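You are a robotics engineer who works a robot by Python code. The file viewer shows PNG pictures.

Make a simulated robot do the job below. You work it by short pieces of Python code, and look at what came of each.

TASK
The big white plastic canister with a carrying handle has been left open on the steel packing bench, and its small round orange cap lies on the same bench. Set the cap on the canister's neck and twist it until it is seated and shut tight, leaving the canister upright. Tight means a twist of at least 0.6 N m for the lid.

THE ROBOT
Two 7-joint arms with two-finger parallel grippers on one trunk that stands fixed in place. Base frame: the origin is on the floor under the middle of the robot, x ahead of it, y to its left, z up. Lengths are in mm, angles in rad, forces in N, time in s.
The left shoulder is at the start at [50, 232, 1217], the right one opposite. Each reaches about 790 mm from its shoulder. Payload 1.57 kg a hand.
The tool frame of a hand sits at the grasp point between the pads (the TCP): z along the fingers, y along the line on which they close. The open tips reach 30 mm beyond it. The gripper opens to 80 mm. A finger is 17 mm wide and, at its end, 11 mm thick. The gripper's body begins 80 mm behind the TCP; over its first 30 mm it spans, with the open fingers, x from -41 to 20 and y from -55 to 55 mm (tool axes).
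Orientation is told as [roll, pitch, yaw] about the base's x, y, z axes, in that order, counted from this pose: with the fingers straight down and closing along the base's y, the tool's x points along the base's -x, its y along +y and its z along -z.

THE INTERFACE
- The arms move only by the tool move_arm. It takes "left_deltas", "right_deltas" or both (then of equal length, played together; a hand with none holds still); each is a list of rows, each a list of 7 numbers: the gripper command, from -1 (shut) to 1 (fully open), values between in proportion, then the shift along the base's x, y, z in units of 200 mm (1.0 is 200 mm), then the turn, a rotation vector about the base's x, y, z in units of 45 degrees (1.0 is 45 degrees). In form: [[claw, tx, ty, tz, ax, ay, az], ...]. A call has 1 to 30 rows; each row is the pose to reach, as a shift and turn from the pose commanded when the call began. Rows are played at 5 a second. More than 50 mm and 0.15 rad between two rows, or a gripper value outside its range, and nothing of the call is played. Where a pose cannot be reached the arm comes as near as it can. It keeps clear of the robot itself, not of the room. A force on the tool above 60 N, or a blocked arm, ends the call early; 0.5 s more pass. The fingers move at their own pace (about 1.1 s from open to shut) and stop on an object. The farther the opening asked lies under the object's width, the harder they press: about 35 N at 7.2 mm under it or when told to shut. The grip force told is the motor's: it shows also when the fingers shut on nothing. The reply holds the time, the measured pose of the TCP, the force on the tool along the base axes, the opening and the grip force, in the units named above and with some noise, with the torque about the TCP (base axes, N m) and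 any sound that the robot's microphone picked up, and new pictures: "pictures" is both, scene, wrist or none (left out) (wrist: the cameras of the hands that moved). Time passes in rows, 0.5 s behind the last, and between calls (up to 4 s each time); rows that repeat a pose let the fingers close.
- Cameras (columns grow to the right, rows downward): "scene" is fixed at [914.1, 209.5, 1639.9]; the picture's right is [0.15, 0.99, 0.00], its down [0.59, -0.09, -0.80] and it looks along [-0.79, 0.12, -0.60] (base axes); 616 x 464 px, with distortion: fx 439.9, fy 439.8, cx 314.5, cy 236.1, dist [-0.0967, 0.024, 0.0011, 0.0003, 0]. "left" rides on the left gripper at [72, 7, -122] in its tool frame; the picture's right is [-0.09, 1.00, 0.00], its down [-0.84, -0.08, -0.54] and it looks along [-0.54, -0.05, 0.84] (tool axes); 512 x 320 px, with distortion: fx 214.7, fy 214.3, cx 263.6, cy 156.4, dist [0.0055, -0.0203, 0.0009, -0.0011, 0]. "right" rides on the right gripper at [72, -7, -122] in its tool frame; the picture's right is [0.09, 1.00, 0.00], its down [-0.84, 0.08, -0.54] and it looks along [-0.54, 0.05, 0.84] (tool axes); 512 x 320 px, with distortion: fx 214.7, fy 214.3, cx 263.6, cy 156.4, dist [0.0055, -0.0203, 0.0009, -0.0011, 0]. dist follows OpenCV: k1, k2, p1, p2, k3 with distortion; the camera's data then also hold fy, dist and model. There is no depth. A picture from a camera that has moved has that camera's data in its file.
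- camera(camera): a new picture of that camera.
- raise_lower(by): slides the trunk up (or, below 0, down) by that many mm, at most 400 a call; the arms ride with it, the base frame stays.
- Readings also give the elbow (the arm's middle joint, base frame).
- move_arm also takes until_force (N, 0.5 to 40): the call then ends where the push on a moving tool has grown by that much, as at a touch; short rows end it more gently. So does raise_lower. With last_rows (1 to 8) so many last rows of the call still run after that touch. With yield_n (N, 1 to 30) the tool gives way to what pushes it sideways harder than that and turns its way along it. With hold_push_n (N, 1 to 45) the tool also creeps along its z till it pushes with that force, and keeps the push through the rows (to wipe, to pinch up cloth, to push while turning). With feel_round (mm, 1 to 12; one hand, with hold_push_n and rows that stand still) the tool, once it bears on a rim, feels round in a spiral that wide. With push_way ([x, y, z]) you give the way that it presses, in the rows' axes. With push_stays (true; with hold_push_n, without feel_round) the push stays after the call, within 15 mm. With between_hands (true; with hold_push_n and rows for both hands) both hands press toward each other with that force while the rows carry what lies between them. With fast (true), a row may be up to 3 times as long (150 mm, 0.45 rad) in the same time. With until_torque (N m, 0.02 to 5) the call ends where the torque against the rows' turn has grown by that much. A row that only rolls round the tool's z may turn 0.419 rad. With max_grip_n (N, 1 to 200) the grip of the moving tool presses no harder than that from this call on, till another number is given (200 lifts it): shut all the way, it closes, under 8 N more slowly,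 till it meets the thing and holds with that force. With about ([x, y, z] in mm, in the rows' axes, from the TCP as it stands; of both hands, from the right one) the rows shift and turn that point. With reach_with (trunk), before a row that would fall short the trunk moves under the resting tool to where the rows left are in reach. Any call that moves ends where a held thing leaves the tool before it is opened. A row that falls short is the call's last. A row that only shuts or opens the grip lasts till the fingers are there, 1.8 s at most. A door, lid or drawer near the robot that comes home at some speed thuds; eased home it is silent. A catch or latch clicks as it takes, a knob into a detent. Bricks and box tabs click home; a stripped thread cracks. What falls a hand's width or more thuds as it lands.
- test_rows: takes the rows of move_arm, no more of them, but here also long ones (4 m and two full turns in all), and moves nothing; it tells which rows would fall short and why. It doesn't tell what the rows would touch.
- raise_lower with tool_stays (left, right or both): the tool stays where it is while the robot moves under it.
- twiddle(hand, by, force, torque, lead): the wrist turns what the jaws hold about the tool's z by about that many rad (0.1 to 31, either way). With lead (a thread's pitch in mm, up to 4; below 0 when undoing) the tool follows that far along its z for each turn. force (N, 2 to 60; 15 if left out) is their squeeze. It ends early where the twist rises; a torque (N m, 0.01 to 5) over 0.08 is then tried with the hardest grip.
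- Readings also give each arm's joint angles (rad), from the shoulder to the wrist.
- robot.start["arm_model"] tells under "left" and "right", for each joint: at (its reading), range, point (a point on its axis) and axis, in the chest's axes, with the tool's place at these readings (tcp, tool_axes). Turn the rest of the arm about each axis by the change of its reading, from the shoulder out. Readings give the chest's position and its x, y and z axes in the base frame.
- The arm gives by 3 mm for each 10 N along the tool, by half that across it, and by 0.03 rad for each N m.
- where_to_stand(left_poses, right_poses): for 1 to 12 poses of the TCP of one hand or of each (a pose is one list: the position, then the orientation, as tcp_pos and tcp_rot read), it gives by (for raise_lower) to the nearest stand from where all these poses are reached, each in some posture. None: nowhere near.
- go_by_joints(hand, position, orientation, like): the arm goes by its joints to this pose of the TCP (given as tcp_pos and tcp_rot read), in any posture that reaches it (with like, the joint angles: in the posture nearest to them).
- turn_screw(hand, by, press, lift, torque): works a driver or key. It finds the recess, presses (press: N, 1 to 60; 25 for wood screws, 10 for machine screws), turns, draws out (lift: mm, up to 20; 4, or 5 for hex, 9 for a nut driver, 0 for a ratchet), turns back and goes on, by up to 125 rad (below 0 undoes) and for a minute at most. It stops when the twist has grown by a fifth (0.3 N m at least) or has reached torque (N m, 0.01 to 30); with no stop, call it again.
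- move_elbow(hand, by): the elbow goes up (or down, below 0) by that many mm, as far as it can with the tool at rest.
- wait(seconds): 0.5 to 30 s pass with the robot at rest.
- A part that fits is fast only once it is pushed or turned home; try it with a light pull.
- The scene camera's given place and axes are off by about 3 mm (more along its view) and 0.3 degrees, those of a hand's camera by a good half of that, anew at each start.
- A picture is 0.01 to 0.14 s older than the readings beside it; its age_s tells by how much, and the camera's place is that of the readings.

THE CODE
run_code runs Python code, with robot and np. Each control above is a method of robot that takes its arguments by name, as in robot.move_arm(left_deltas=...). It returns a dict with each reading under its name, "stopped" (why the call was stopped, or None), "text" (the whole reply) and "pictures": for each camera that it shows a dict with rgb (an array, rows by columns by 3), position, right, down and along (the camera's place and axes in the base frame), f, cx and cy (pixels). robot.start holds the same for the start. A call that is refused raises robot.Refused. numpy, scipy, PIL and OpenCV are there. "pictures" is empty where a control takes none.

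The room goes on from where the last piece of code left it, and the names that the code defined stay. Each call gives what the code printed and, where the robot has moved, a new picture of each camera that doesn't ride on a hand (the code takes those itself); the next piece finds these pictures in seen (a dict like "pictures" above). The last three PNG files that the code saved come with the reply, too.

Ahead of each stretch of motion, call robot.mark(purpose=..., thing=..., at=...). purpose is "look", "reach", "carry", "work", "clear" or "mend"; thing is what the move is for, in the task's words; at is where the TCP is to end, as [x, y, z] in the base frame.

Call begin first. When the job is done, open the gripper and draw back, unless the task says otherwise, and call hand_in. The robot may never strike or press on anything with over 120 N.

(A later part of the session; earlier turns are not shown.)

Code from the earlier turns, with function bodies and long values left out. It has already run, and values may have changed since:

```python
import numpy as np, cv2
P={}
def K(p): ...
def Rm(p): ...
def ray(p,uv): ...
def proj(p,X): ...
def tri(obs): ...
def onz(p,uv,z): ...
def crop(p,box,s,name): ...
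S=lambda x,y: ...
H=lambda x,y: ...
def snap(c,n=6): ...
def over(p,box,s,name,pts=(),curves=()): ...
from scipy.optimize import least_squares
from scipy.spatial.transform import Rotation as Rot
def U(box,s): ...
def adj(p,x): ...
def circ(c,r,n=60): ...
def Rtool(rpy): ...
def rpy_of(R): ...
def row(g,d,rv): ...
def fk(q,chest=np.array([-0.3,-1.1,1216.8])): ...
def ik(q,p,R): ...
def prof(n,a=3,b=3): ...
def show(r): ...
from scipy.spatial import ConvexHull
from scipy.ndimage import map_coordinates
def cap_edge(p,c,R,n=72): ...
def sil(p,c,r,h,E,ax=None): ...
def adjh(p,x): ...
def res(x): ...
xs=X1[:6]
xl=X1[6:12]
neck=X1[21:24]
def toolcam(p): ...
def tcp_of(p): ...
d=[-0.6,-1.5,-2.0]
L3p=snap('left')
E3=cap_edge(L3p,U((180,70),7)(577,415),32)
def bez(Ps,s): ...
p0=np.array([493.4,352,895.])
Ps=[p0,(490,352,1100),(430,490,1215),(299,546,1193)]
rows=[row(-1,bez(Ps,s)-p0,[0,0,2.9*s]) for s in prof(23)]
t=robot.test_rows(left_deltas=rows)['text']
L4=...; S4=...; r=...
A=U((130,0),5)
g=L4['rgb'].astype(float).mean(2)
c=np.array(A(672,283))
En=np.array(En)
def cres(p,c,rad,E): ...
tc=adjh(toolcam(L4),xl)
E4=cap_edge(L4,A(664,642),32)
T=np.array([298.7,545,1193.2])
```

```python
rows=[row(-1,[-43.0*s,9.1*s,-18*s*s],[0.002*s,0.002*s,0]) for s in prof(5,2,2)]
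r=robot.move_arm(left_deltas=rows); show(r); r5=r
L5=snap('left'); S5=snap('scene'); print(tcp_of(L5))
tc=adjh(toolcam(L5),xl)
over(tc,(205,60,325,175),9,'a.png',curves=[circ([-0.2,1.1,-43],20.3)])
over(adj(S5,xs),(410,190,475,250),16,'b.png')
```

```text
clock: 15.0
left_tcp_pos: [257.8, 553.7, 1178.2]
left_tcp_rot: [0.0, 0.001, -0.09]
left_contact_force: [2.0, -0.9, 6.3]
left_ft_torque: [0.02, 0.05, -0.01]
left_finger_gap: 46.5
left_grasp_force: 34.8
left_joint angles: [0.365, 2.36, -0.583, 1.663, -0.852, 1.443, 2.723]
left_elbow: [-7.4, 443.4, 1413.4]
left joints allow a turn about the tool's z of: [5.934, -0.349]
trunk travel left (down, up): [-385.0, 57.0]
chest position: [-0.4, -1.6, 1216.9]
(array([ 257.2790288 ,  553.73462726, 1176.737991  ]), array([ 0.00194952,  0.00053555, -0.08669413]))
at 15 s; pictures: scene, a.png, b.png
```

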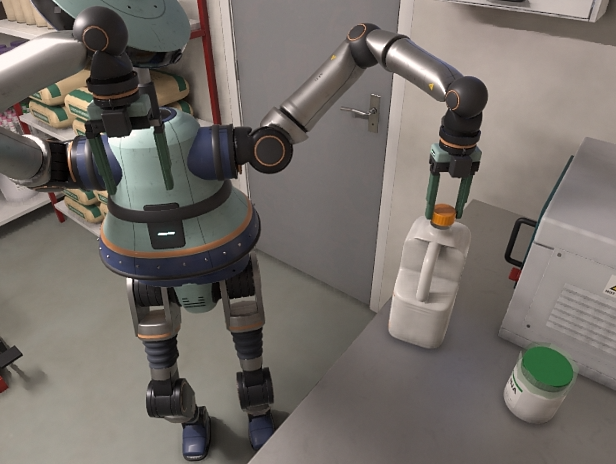

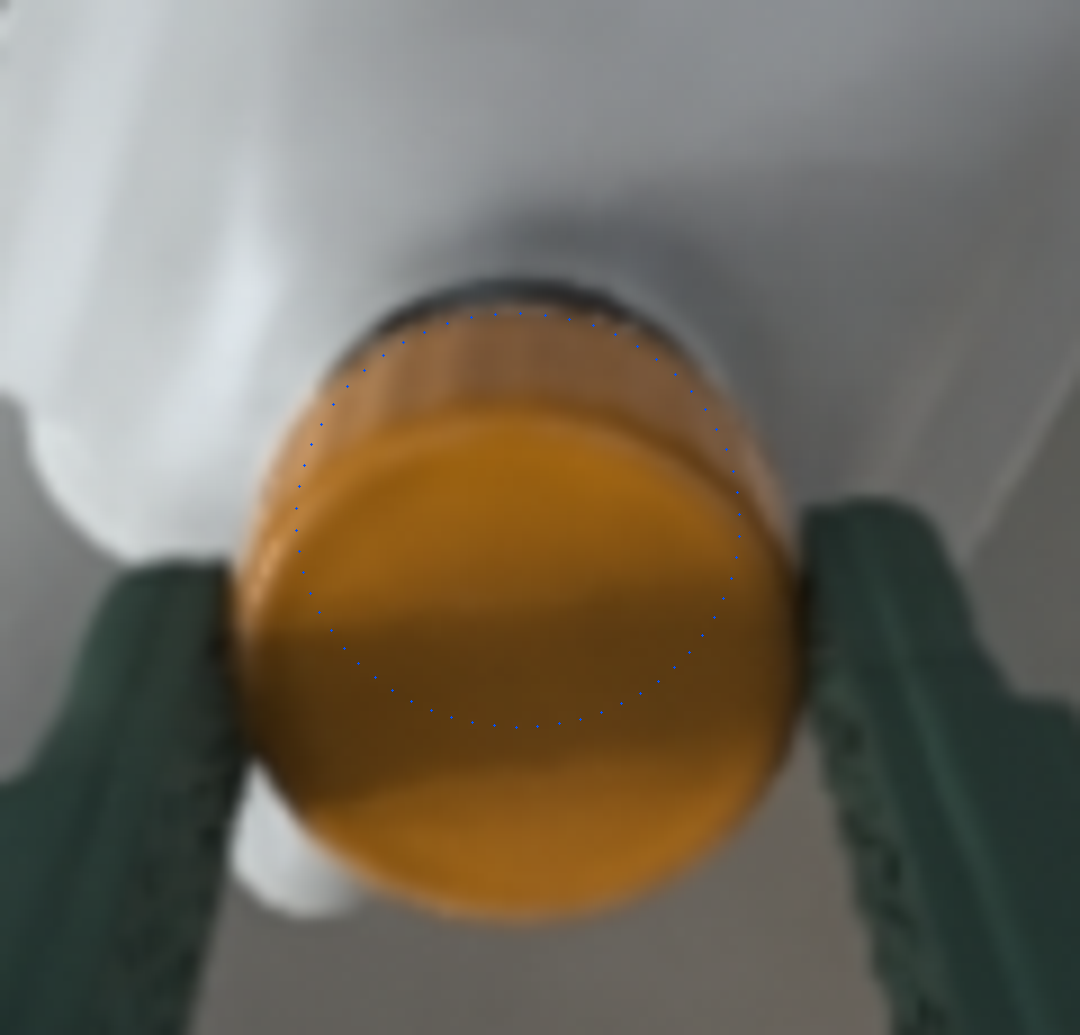

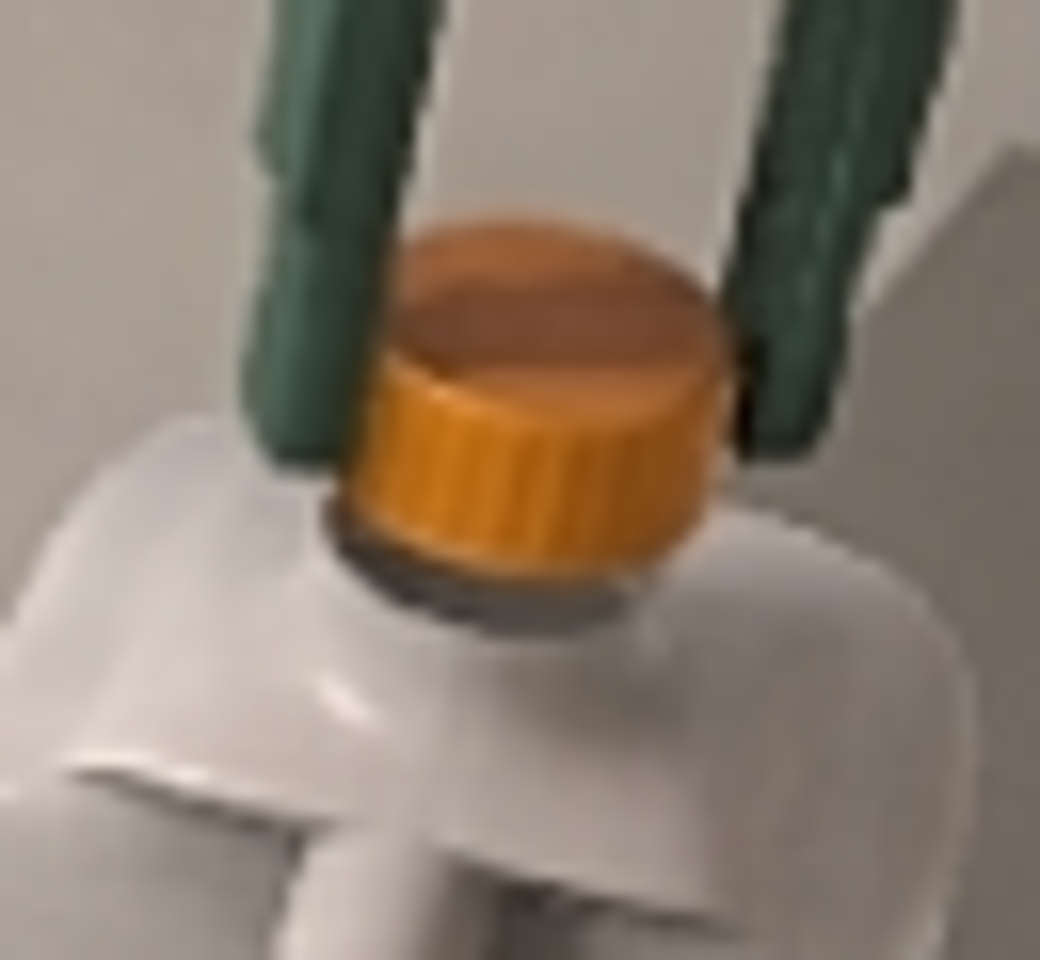

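```python
def shift(pa,pb,box):
    a=cv2.cvtColor(pa['rgb'],cv2.COLOR_RGB2GRAY).astype(np.float32);b=cv2.cvtColor(pb['rgb'],cv2.COLOR_RGB2GRAY).astype(np.float32)
    W=np.array([[1,0,box[0]],[0,1,box[1]]],np.float32)
    cc,W=cv2.findTransformECC(a[box[1]:box[3],box[0]:box[2]].copy(),b,W,cv2.MOTION_TRANSLATION,(3,200,1e-6),None,1)
    return (W[:,2]-box[:2]).round(2),round(cc,3)
boxes=[(408,238,465,262),(405,285,450,312),(383,315,450,353),(515,340,580,400)]
for b in boxes: print(b,shift(P['scene'],S4,b),shift(P['scene'],S5,b))
A9=U((205,60),9)
E5=np.array([A9(*u) for u in [(345,360),(380,324),(420,298),(470,281),(520,277),(570,283),(620,301),(665,335)]])
for z in (-42,-45,-48):
    o=least_squares(lambda x:cres(tc,[x[0],x[1],z],20.3+(-45-z)*.11,E5),[0,0]); print(z,o.x.round(2),o.fun.std())
B16=U((410,190),16)
sc=adj(S5,xs); T=np.array([257.2,553.7,1177.5])
over(sc,(410,190,475,250),16,'a.png',curves=[circ(T-[0,0,13],22),circ(T-[0,0,35],22.8),circ([255.7,554.1,1132],20.3)])
over(adj(P['scene'],xs),(410,190,475,250),16,'b.png',curves=[circ([255.7,554.1,1132],20.3)])
over(L5,(0,0,512,320),2,'c.png')
```

```text
(408, 238, 465, 262) (array([-0.  ,  0.03]), 0.998) (array([-0.03,  0.03]), 0.998)
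(405, 285, 450, 312) (array([-0.03, -0.01]), 1.0) (array([-0.02, -0.02]), 1.0)
(383, 315, 450, 353) (array([-0.01,  0.01]), 1.0) (array([-0.03,  0.  ]), 0.999)
(515, 340, 580, 400) (array([-0.  ,  0.01]), 1.0) (array([-0.01,  0.01]), 1.0)
-42 [-3.8   1.51] 0.19013545553605696
-45 [-2.62  1.38] 0.18496482906880385
-48 [-1.44  1.26] 0.17998930684178016
at 15 s; pictures: a.png, b.png, c.png
```

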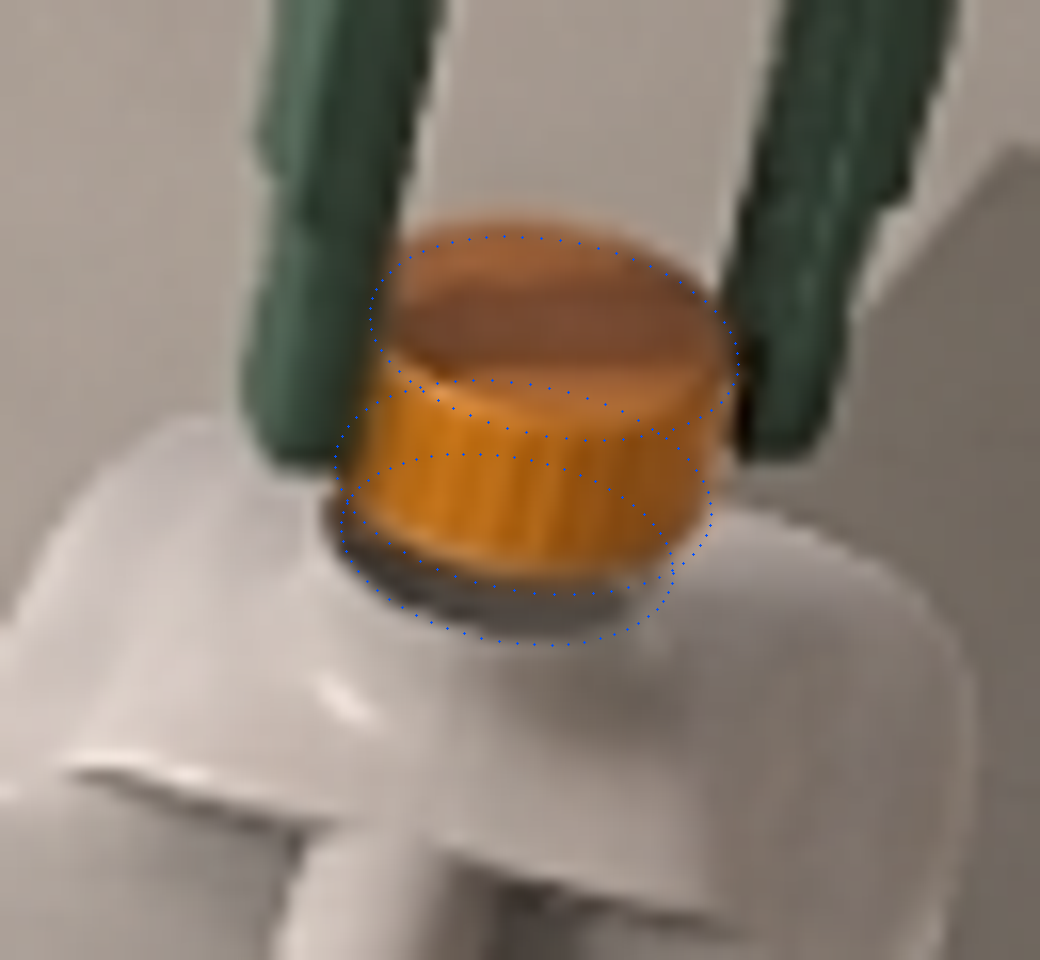

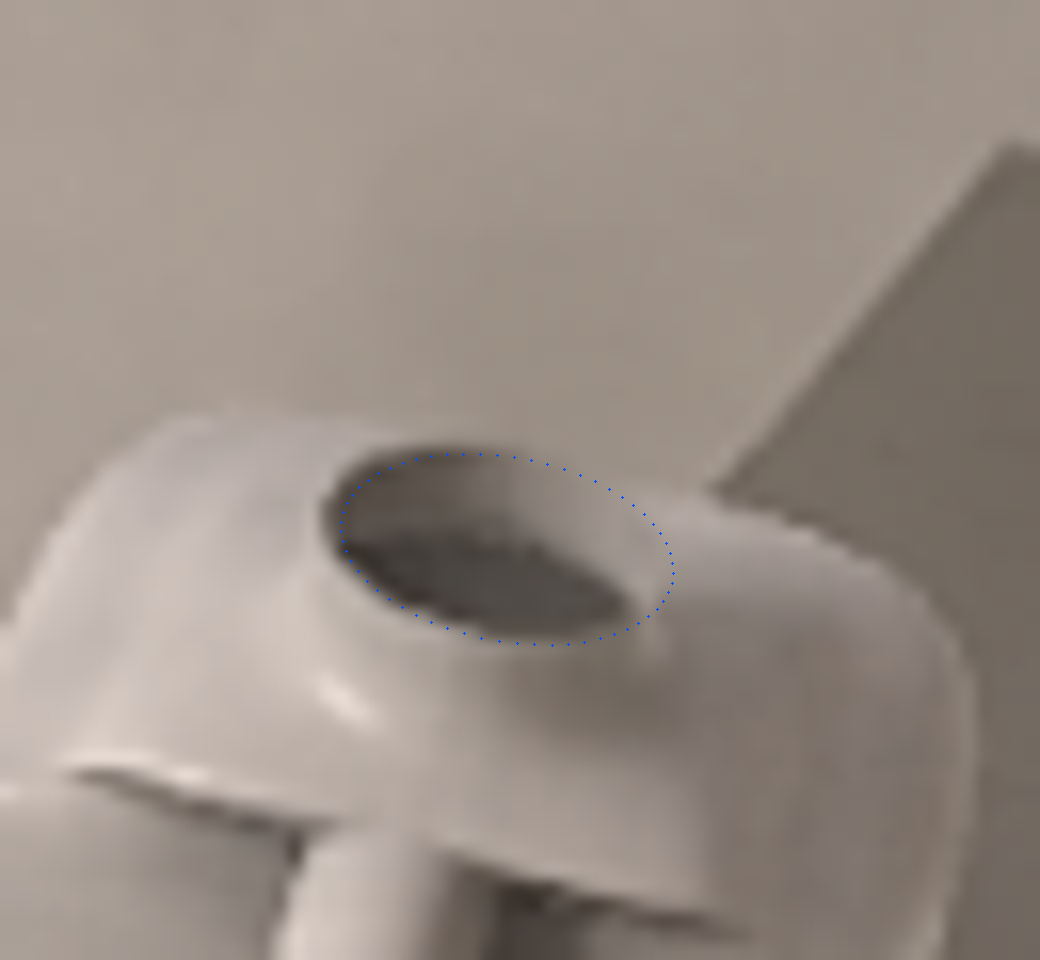

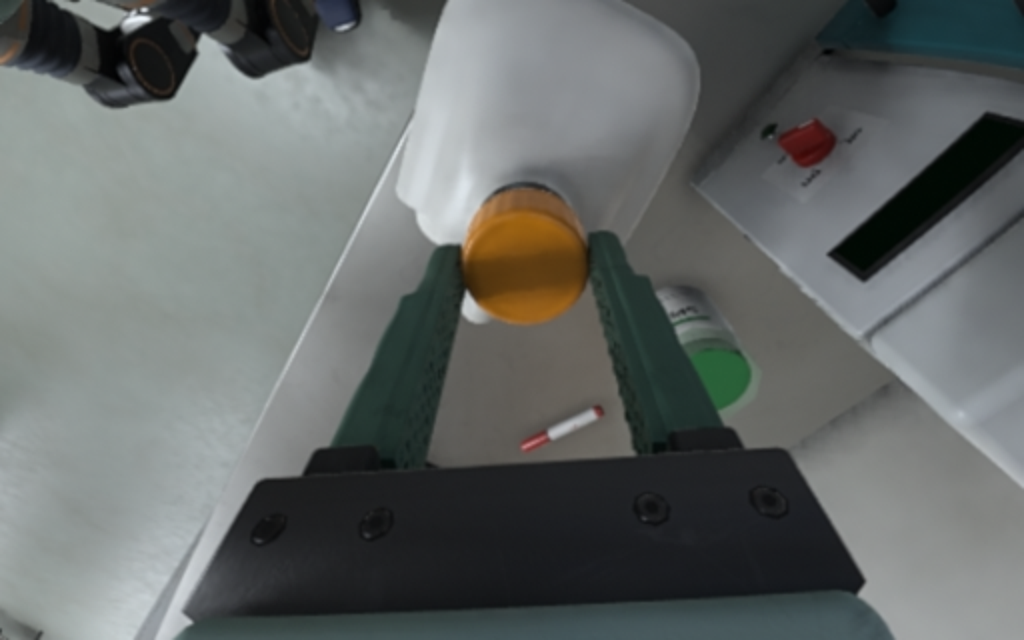

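```python
rows=[row(-1,[-1.0,0.2,0],[0,0,0])]+[row(-1,[-2.0,0.4,0],[0,0,0])]*6
r=robot.move_arm(left_deltas=rows,hold_push_n=6); show(r); r6=r; print(r['stopped'])
def look(zn=None):
    L=snap('left',4); Sx=snap('scene',4); print(tcp_of(L))
    over(L,(185,50,345,185),6,'a.png'); over(Sx,(405,190,480,260),13,'b.png')
    print([shift(P['scene'],Sx,b) for b in boxes[:3]]); return L,Sx
L6p,S6=look()
```

```text
clock: 16.8
left_tcp_pos: [254.8, 554.7, 1165.5]
left_tcp_rot: [0.001, 0.005, -0.088]
left_contact_force: [-0.5, 0.3, 0.1]
left_mean force: [0.59, -0.64, 0.21]
left_ft_torque: [-0.01, 0.0, -0.02]
left_finger_gap: 46.5
left_grasp_force: 34.7
left_joint angles: [0.372, 2.351, -0.611, 1.689, -0.866, 1.415, 2.728]
left_elbow: [-7.2, 447.1, 1410.2]
left joints allow a turn about the tool's z of: [5.934, -0.349]
trunk travel left (down, up): [-385.0, 57.0]
chest position: [-0.3, -1.1, 1216.8]
None
(array([ 254.29488225,  553.70405347, 1164.65278086]), array([-0.00012076,  0.00599392, -0.08715088]))
[(array([-0.07,  0.04]), 0.996), (array([-0.02, -0.01]), 0.999), (array([-0.02,  0.  ]), 1.0)]
at 17 s; pictures: scene, a.png, b.png
```

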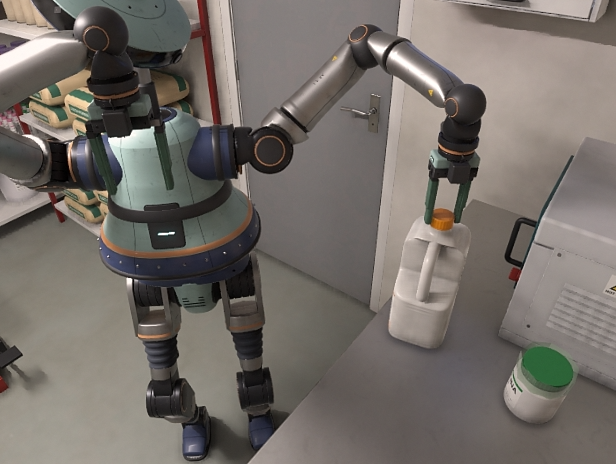

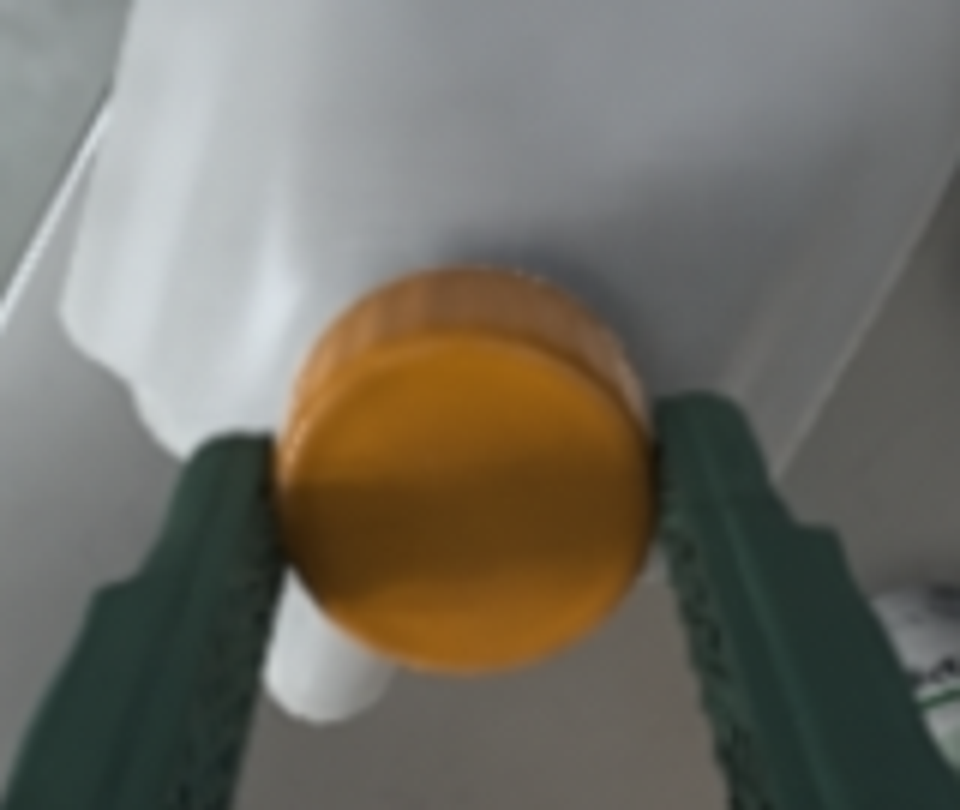

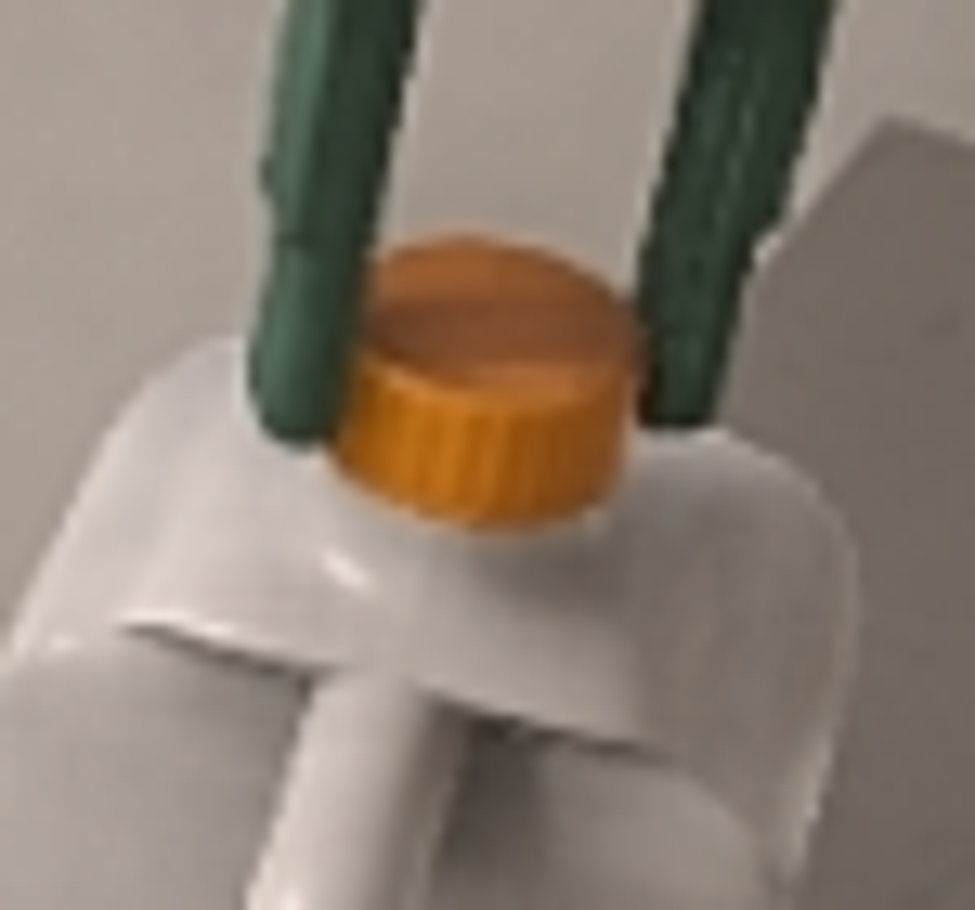

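```python
rows=[row(-1,[0,0,-2.0*(i+1)],[0,0,0]) for i in range(7)]
r=robot.move_arm(left_deltas=rows,until_force=4); show(r); r7=r; print(r['stopped'])
L7,S7=look()
```

```text
clock: 18.0
left_tcp_pos: [254.8, 554.1, 1162.8]
left_tcp_rot: [0.001, 0.003, -0.087]
left_contact_force: [2.7, -0.3, 0.4]
left_ft_torque: [-0.04, -0.08, 0.0]
left_finger_gap: 46.5
left_grasp_force: 35.2
left_joint angles: [0.375, 2.351, -0.618, 1.698, -0.867, 1.403, 2.73]
left_elbow: [-10.1, 451.6, 1408.8]
left joints allow a turn about the tool's z of: [5.934, -0.349]
trunk travel left (down, up): [-385.0, 57.0]
chest position: [-0.0, -1.2, 1216.8]
stopped in row 3 (left hand): the force on the tool changed by as much as was asked; the commanded pose now lies on the row's line, as far along as the tool got
stopped in row 3 (left hand): the force on the tool changed by as much as was asked; the commanded pose now lies on the row's line, as far along as the tool got
(array([ 254.03165664,  554.22734747, 1162.0783112 ]), array([ 0.00296764,  0.00265248, -0.08753602]))
[(array([-0.04,  0.04]), 0.995), (array([-0.01, -0.01]), 0.999), (array([-0.02, -0.05]), 0.999)]
at 18 s; pictures: scene, a.png, b.png
```

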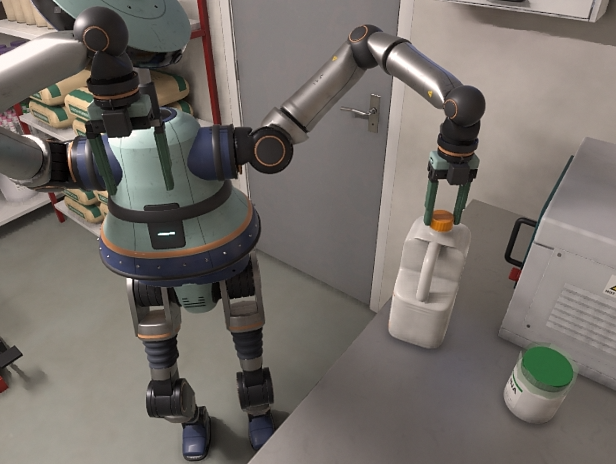

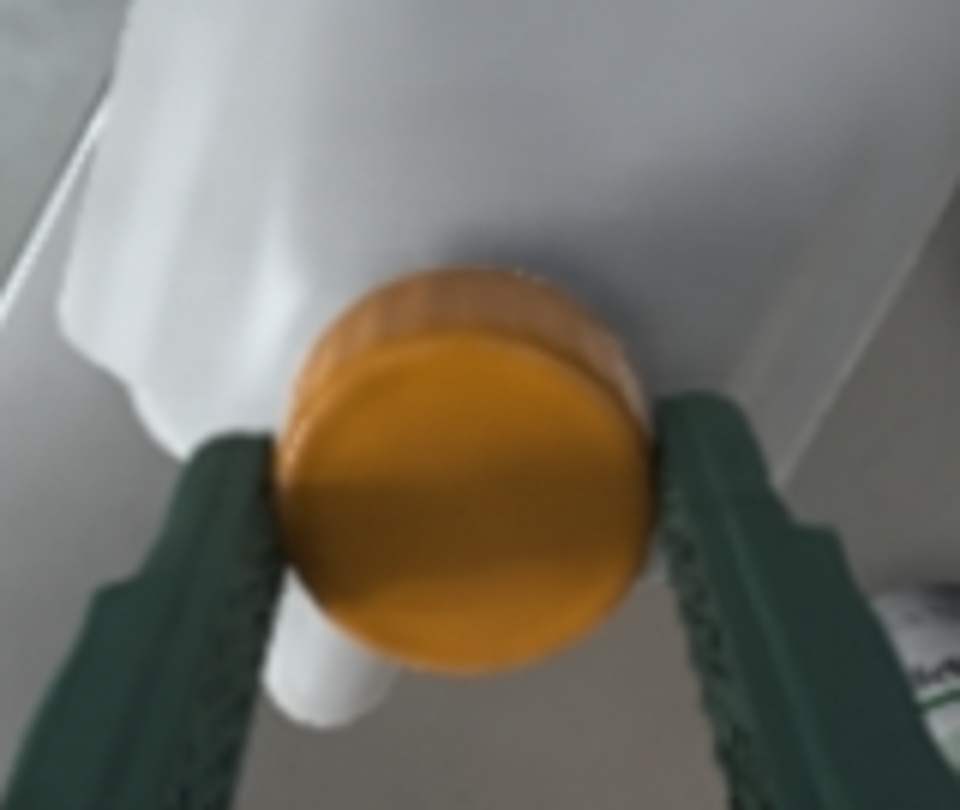

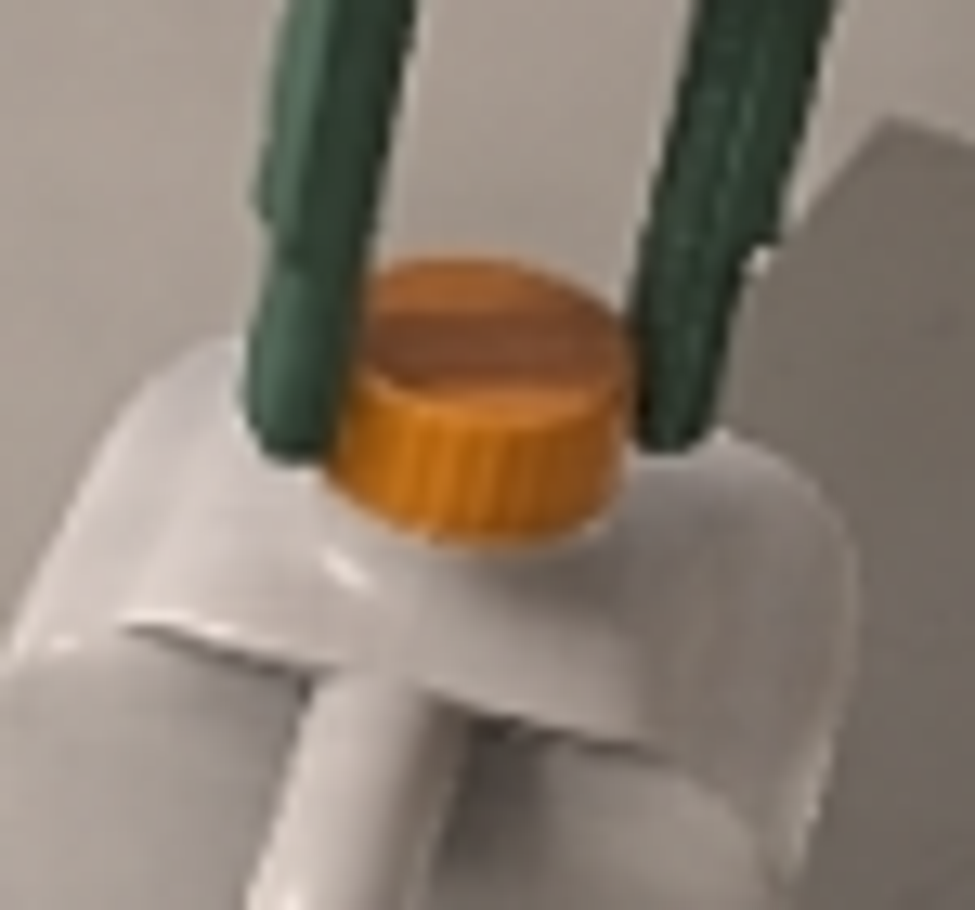

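```python
robot.mark(purpose='work',thing='twist the orange cap tight',at=[255,554,1159])
rows=[row(-1,[0.3,0,0],[0,0,-3.6*s]) for s in prof(20,3,2)]
r=robot.move_arm(left_deltas=rows,hold_push_n=12,until_torque=0.35); show(r); r8=r
L8,S8=look()
```

```text
clock: 22.4
left_tcp_pos: [253.0, 554.5, 1160.8]
left_tcp_rot: [0.0, 0.001, 2.606]
left_contact_force: [-1.7, 2.4, 11.9]
left_ft_torque: [-0.18, 0.12, 0.06]
left_finger_gap: 46.5
left_grasp_force: 35.0
left_joint angles: [0.819, 1.995, -0.604, 1.702, -1.246, 1.78, -0.649]
left_elbow: [-19.8, 504.9, 1303.5]
left joints allow a turn about the tool's z of: [2.269, -4.014]
trunk travel left (down, up): [-385.0, 57.0]
chest position: [-0.7, -2.2, 1216.6]
(array([ 253.75301894,  554.59310041, 1159.64571705]), array([0.00125494, 0.00190855, 2.60642733]))
[(array([-0.06,  0.07]), 0.994), (array([-0.01, -0.01]), 0.999), (array([0.01, 0.  ]), 0.999)]
at 22 s; pictures: scene, a.png, b.png
```

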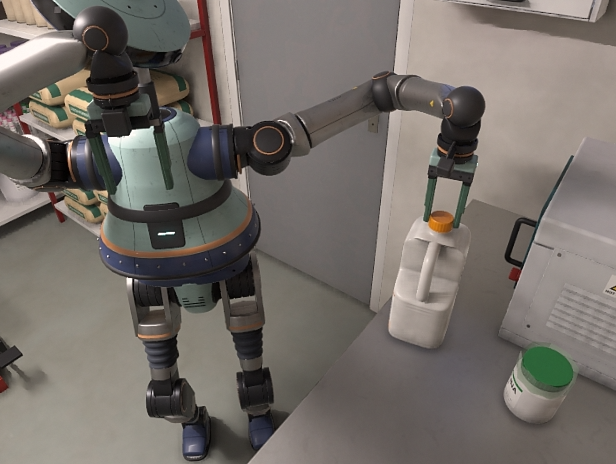

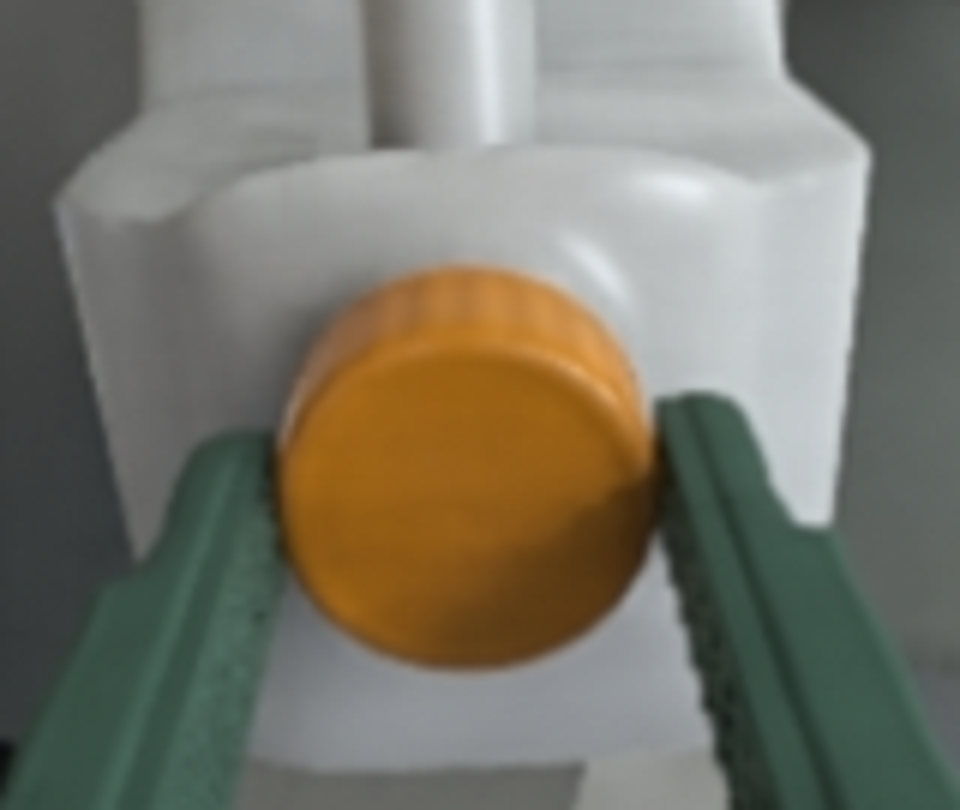

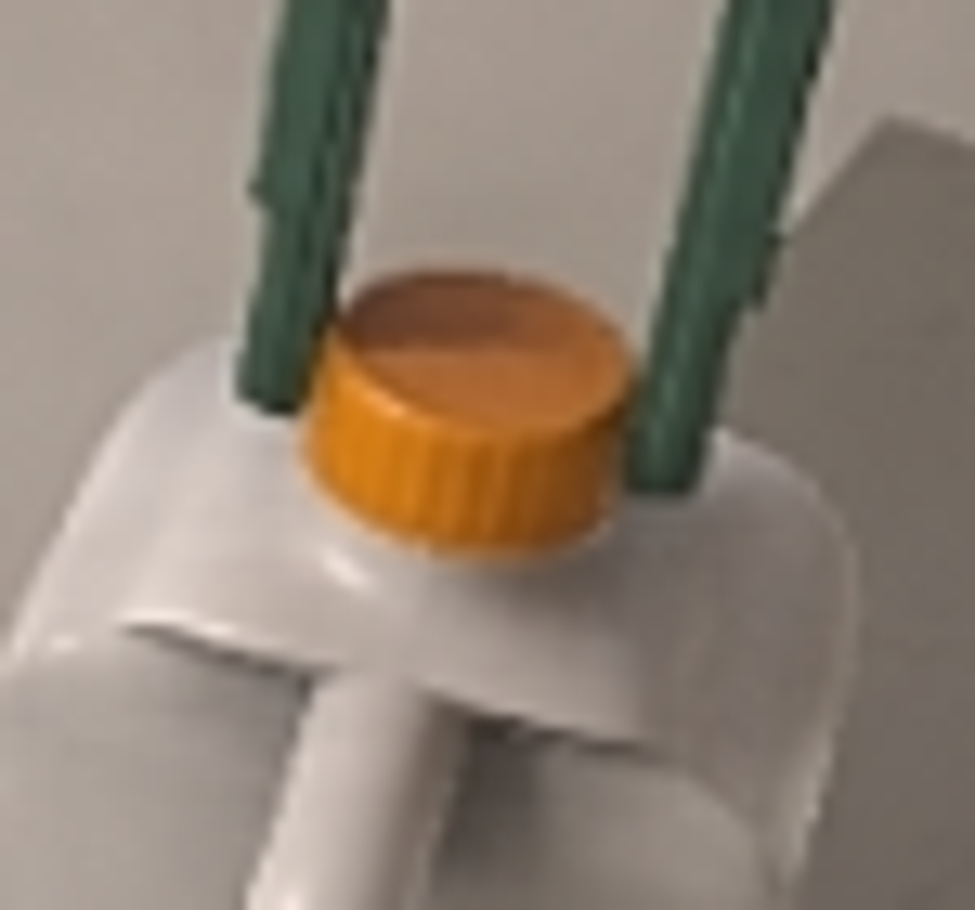

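```python
rows=[row(-1,[-0.2,0.3,0],[0,0,-2.15*s]) for s in prof(23,2,1)]
r=robot.move_arm(left_deltas=rows,hold_push_n=20,until_torque=0.4); show(r); r9=r
L9,S9=look()
```

```text
clock: 25.0
left_tcp_pos: [253.8, 555.7, 1159.7]
left_tcp_rot: [0.0, 0.003, 1.781]
left_contact_force: [0.8, -1.5, 1.4]
left_ft_torque: [-0.04, 0.06, -0.56]
left_finger_gap: 46.5
left_grasp_force: 35.4
left_joint angles: [0.881, 1.955, -0.621, 1.698, -1.283, 1.827, -1.463]
left_elbow: [-14.4, 509.6, 1291.9]
left joints allow a turn about the tool's z of: [1.571, -4.887]
trunk travel left (down, up): [-385.0, 57.0]
chest position: [0.5, -0.7, 1215.9]
stopped in row 11 (left hand): the torque grew by the amount asked; the commanded pose is now the measured one
(array([ 253.49727851,  555.26528875, 1159.6190716 ]), array([0.0012246 , 0.00231206, 1.78141581]))
[(array([-0.09,  0.06]), 0.99), (array([-0.01, -0.01]), 0.999), (array([ 0.01, -0.03]), 0.999)]
at 25 s; pictures: scene, a.png, b.png
```

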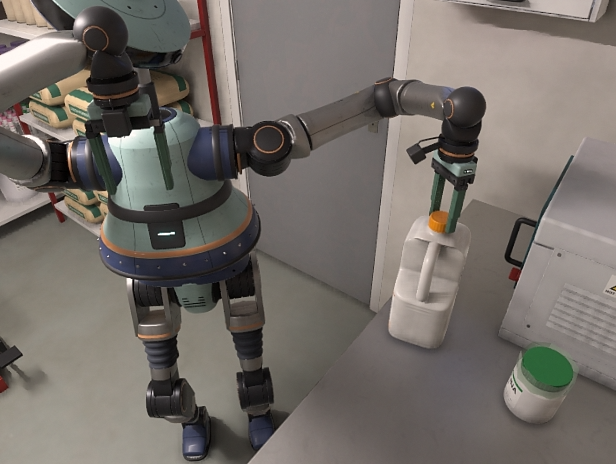

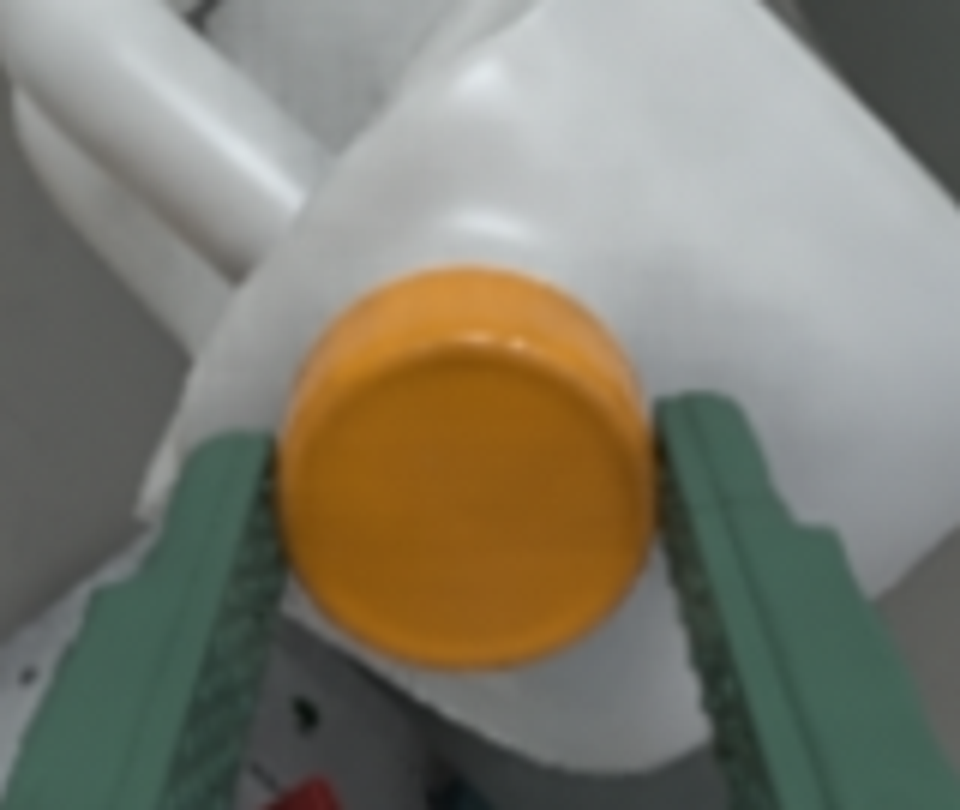

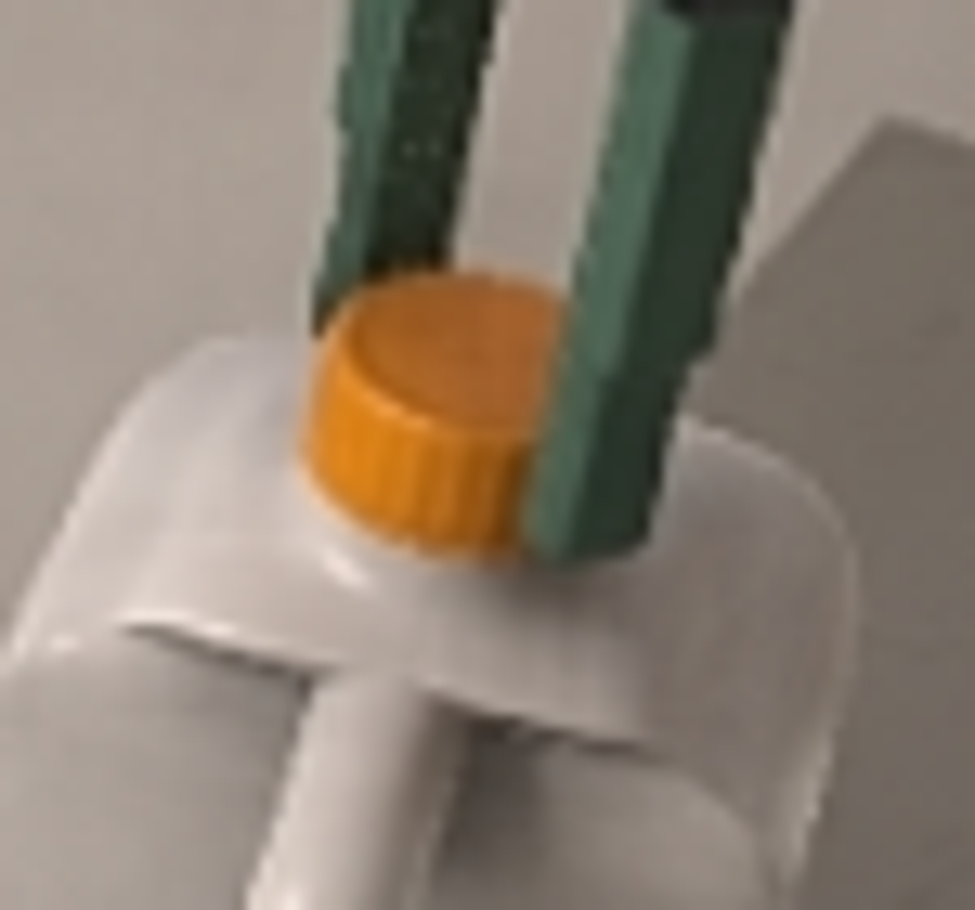

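```python
rows=[row(-1,[0,0,0],[0,0,-0.16*s]) for s in prof(7,2,2)]
r=robot.move_arm(left_deltas=rows,hold_push_n=20); show(r); r10=r
L10,S10=look()
```

```text
clock: 26.6
left_tcp_pos: [253.9, 555.7, 1159.6]
left_tcp_rot: [-0.003, -0.001, 1.673]
left_contact_force: [3.0, -1.5, 22.0]
left_ft_torque: [-0.18, 0.36, 0.89]
left_finger_gap: 46.5
left_grasp_force: 35.0
left_joint angles: [0.89, 1.951, -0.63, 1.695, -1.288, 1.826, -1.576]
left_elbow: [-14.2, 509.1, 1292.9]
left joints allow a turn about the tool's z of: [1.396, -5.061]
trunk travel left (down, up): [-385.0, 57.0]
chest position: [-1.4, -2.7, 1216.7]
(array([ 253.06848373,  555.36777688, 1158.56599712]), array([-0.00179437,  0.00326787,  1.67166841]))
[(array([-0.09,  0.07]), 0.99), (array([-0.01, -0.01]), 0.999), (array([-0.02, -0.01]), 0.999)]
at 27 s; pictures: scene, a.png, b.png
```

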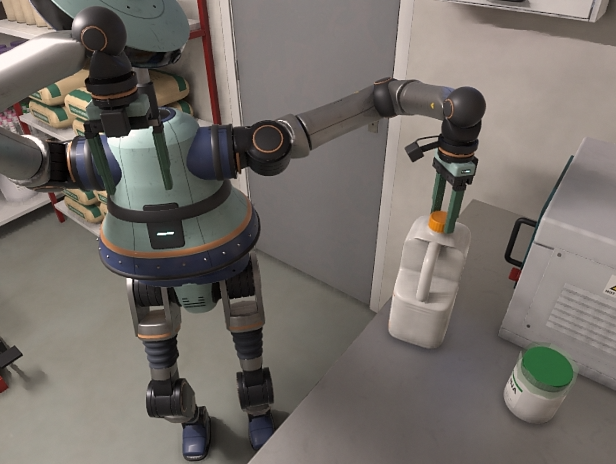

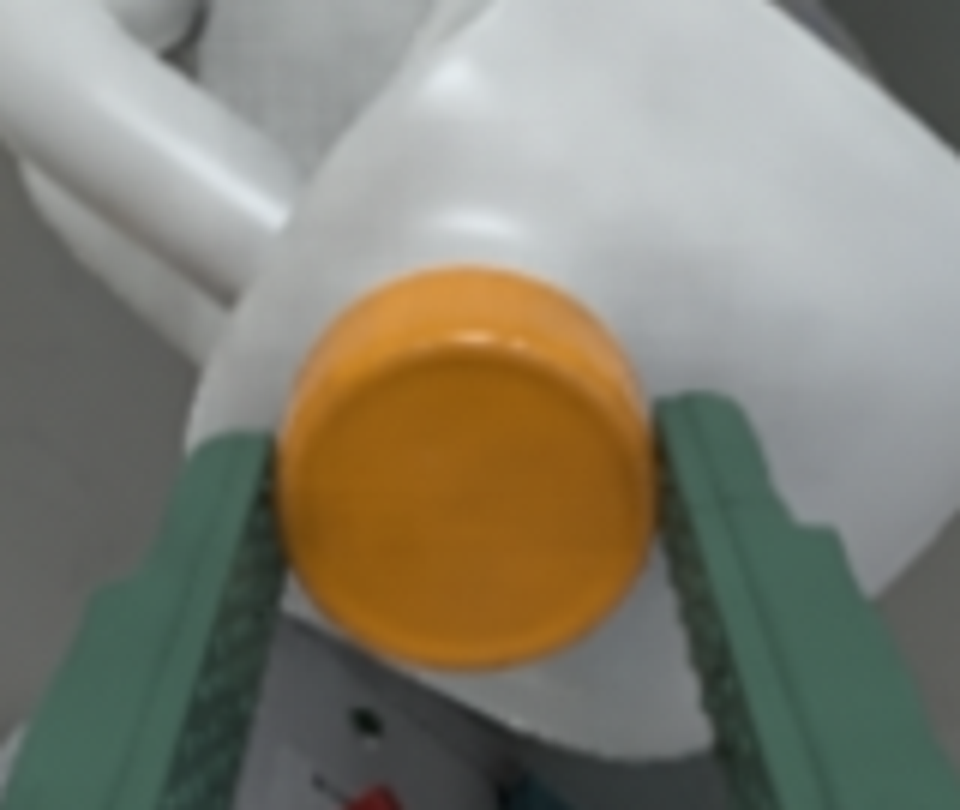

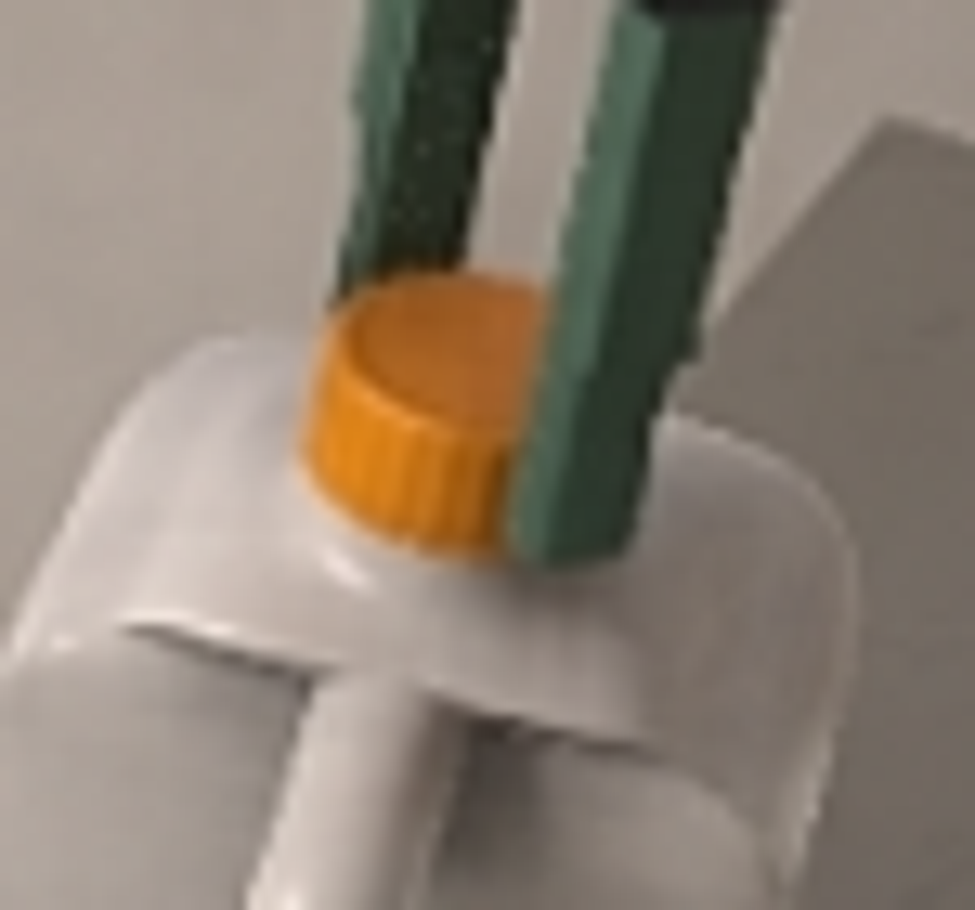

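```python
Ps=[(0,0,0),(0,0,60),(0,-10,90),(0,-70,100)]
rows=[row(1,[0,0,0],[0,0,0])]+[row(1,bez(Ps,s),[0,0,0]) for s in prof(8,2,2)]
t=robot.test_rows(left_deltas=rows)['text']; print(t)
if t.startswith('every'):
    robot.mark(purpose='clear',thing='orange cap on the canister',at=[254,485,1260])
    r=robot.move_arm(left_deltas=rows); show(r)
    L11,S11=look(); over(L11,(0,0,512,320),2,'a.png')
    Ec=cap_edge(S11,U((405,190),13)(470,415),12)
    o=least_squares(lambda x:sil(adj(S11,xs),np.array([254,x[0],x[1]]),22.5,22,Ec),[554,1147],loss='soft_l1',f_scale=.4); print(o.x,o.fun.std())
```

```text
every row is in reach
clock: 30.1
left_tcp_pos: [254.9, 485.8, 1249.9]
left_tcp_rot: [0.001, -0.003, 1.638]
left_contact_force: [-0.2, 0.0, -0.4]
left_ft_torque: [0.03, 0.0, 0.01]
left_finger_gap: 79.7
left_grasp_force: 0.1
left_joint angles: [0.49, 2.264, -0.237, 1.723, -0.909, 1.785, -1.534]
left_elbow: [-24.3, 461.0, 1387.8]
left joints allow a turn about the tool's z of: [1.571, -4.712]
trunk travel left (down, up): [-385.0, 58.0]
chest position: [-0.7, 0.1, 1217.4]
(array([ 254.98199465,  485.43368095, 1249.11825114]), array([0.00211421, 0.00214814, 1.63830172]))
[(array([-0.06,  0.07]), 0.996), (array([-0.01, -0.03]), 0.999), (array([ 0.  , -0.04]), 1.0)]
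[ 552.65698713 1148.23348881] 0.1626860905676788
at 30 s; pictures: scene, b.png, a.png
```

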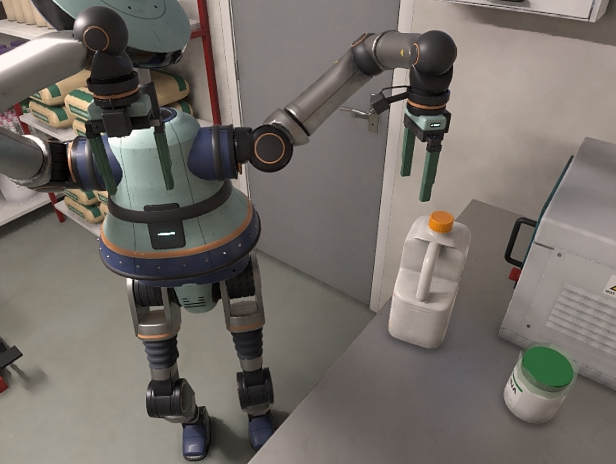

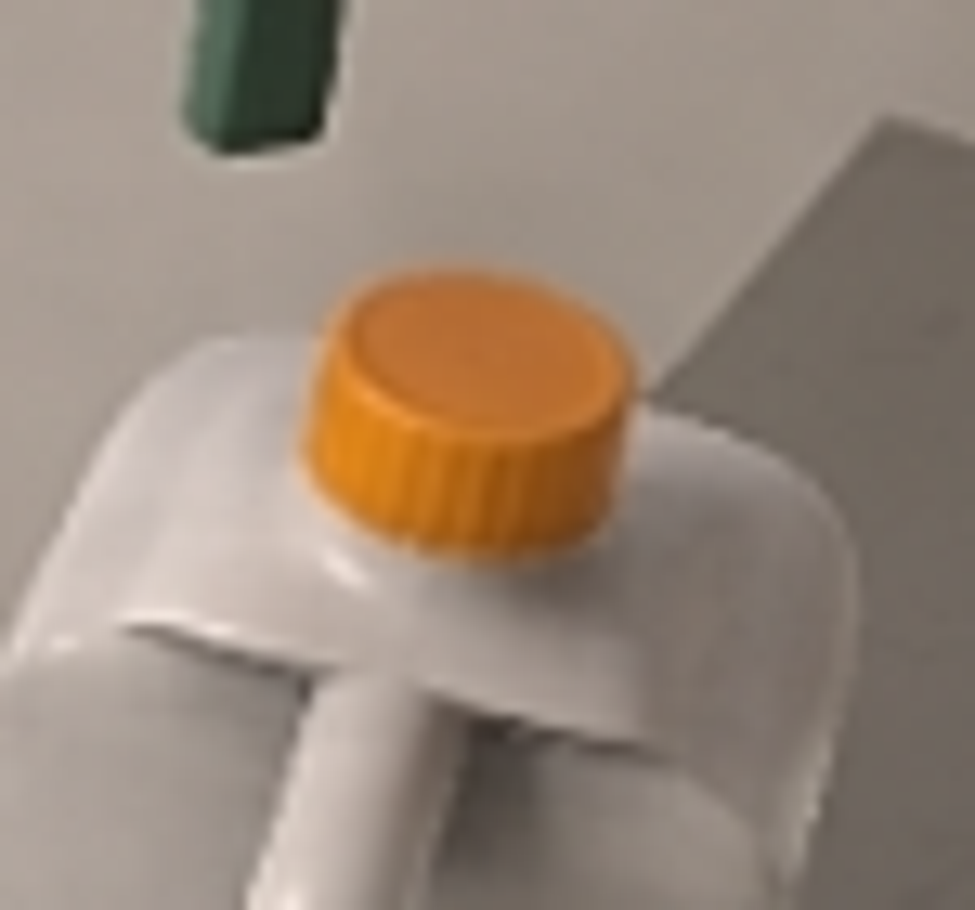

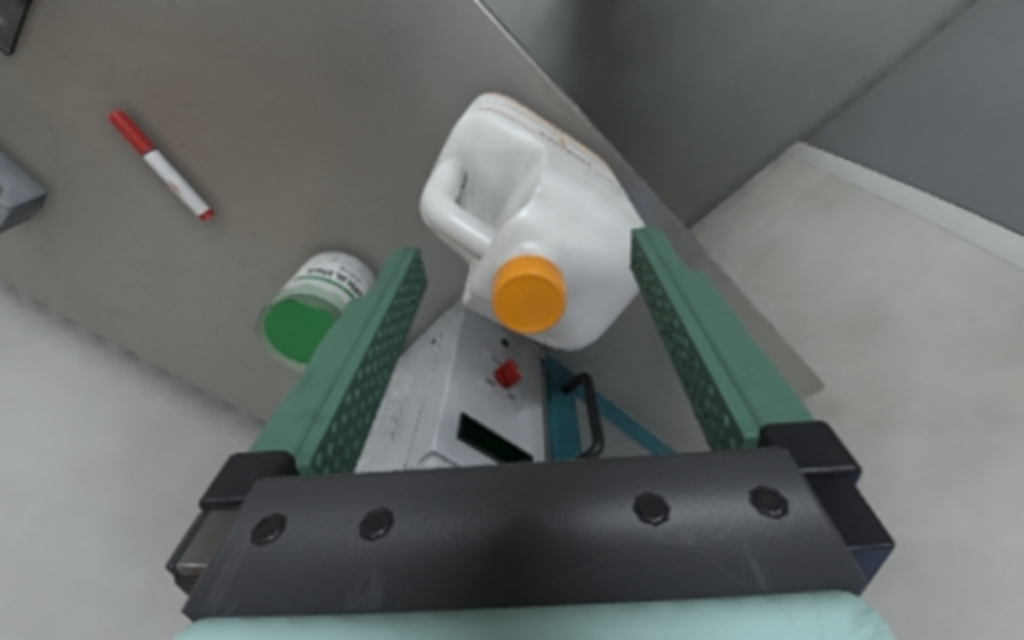

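Request:
hand_in()

```text
Handed in.
```

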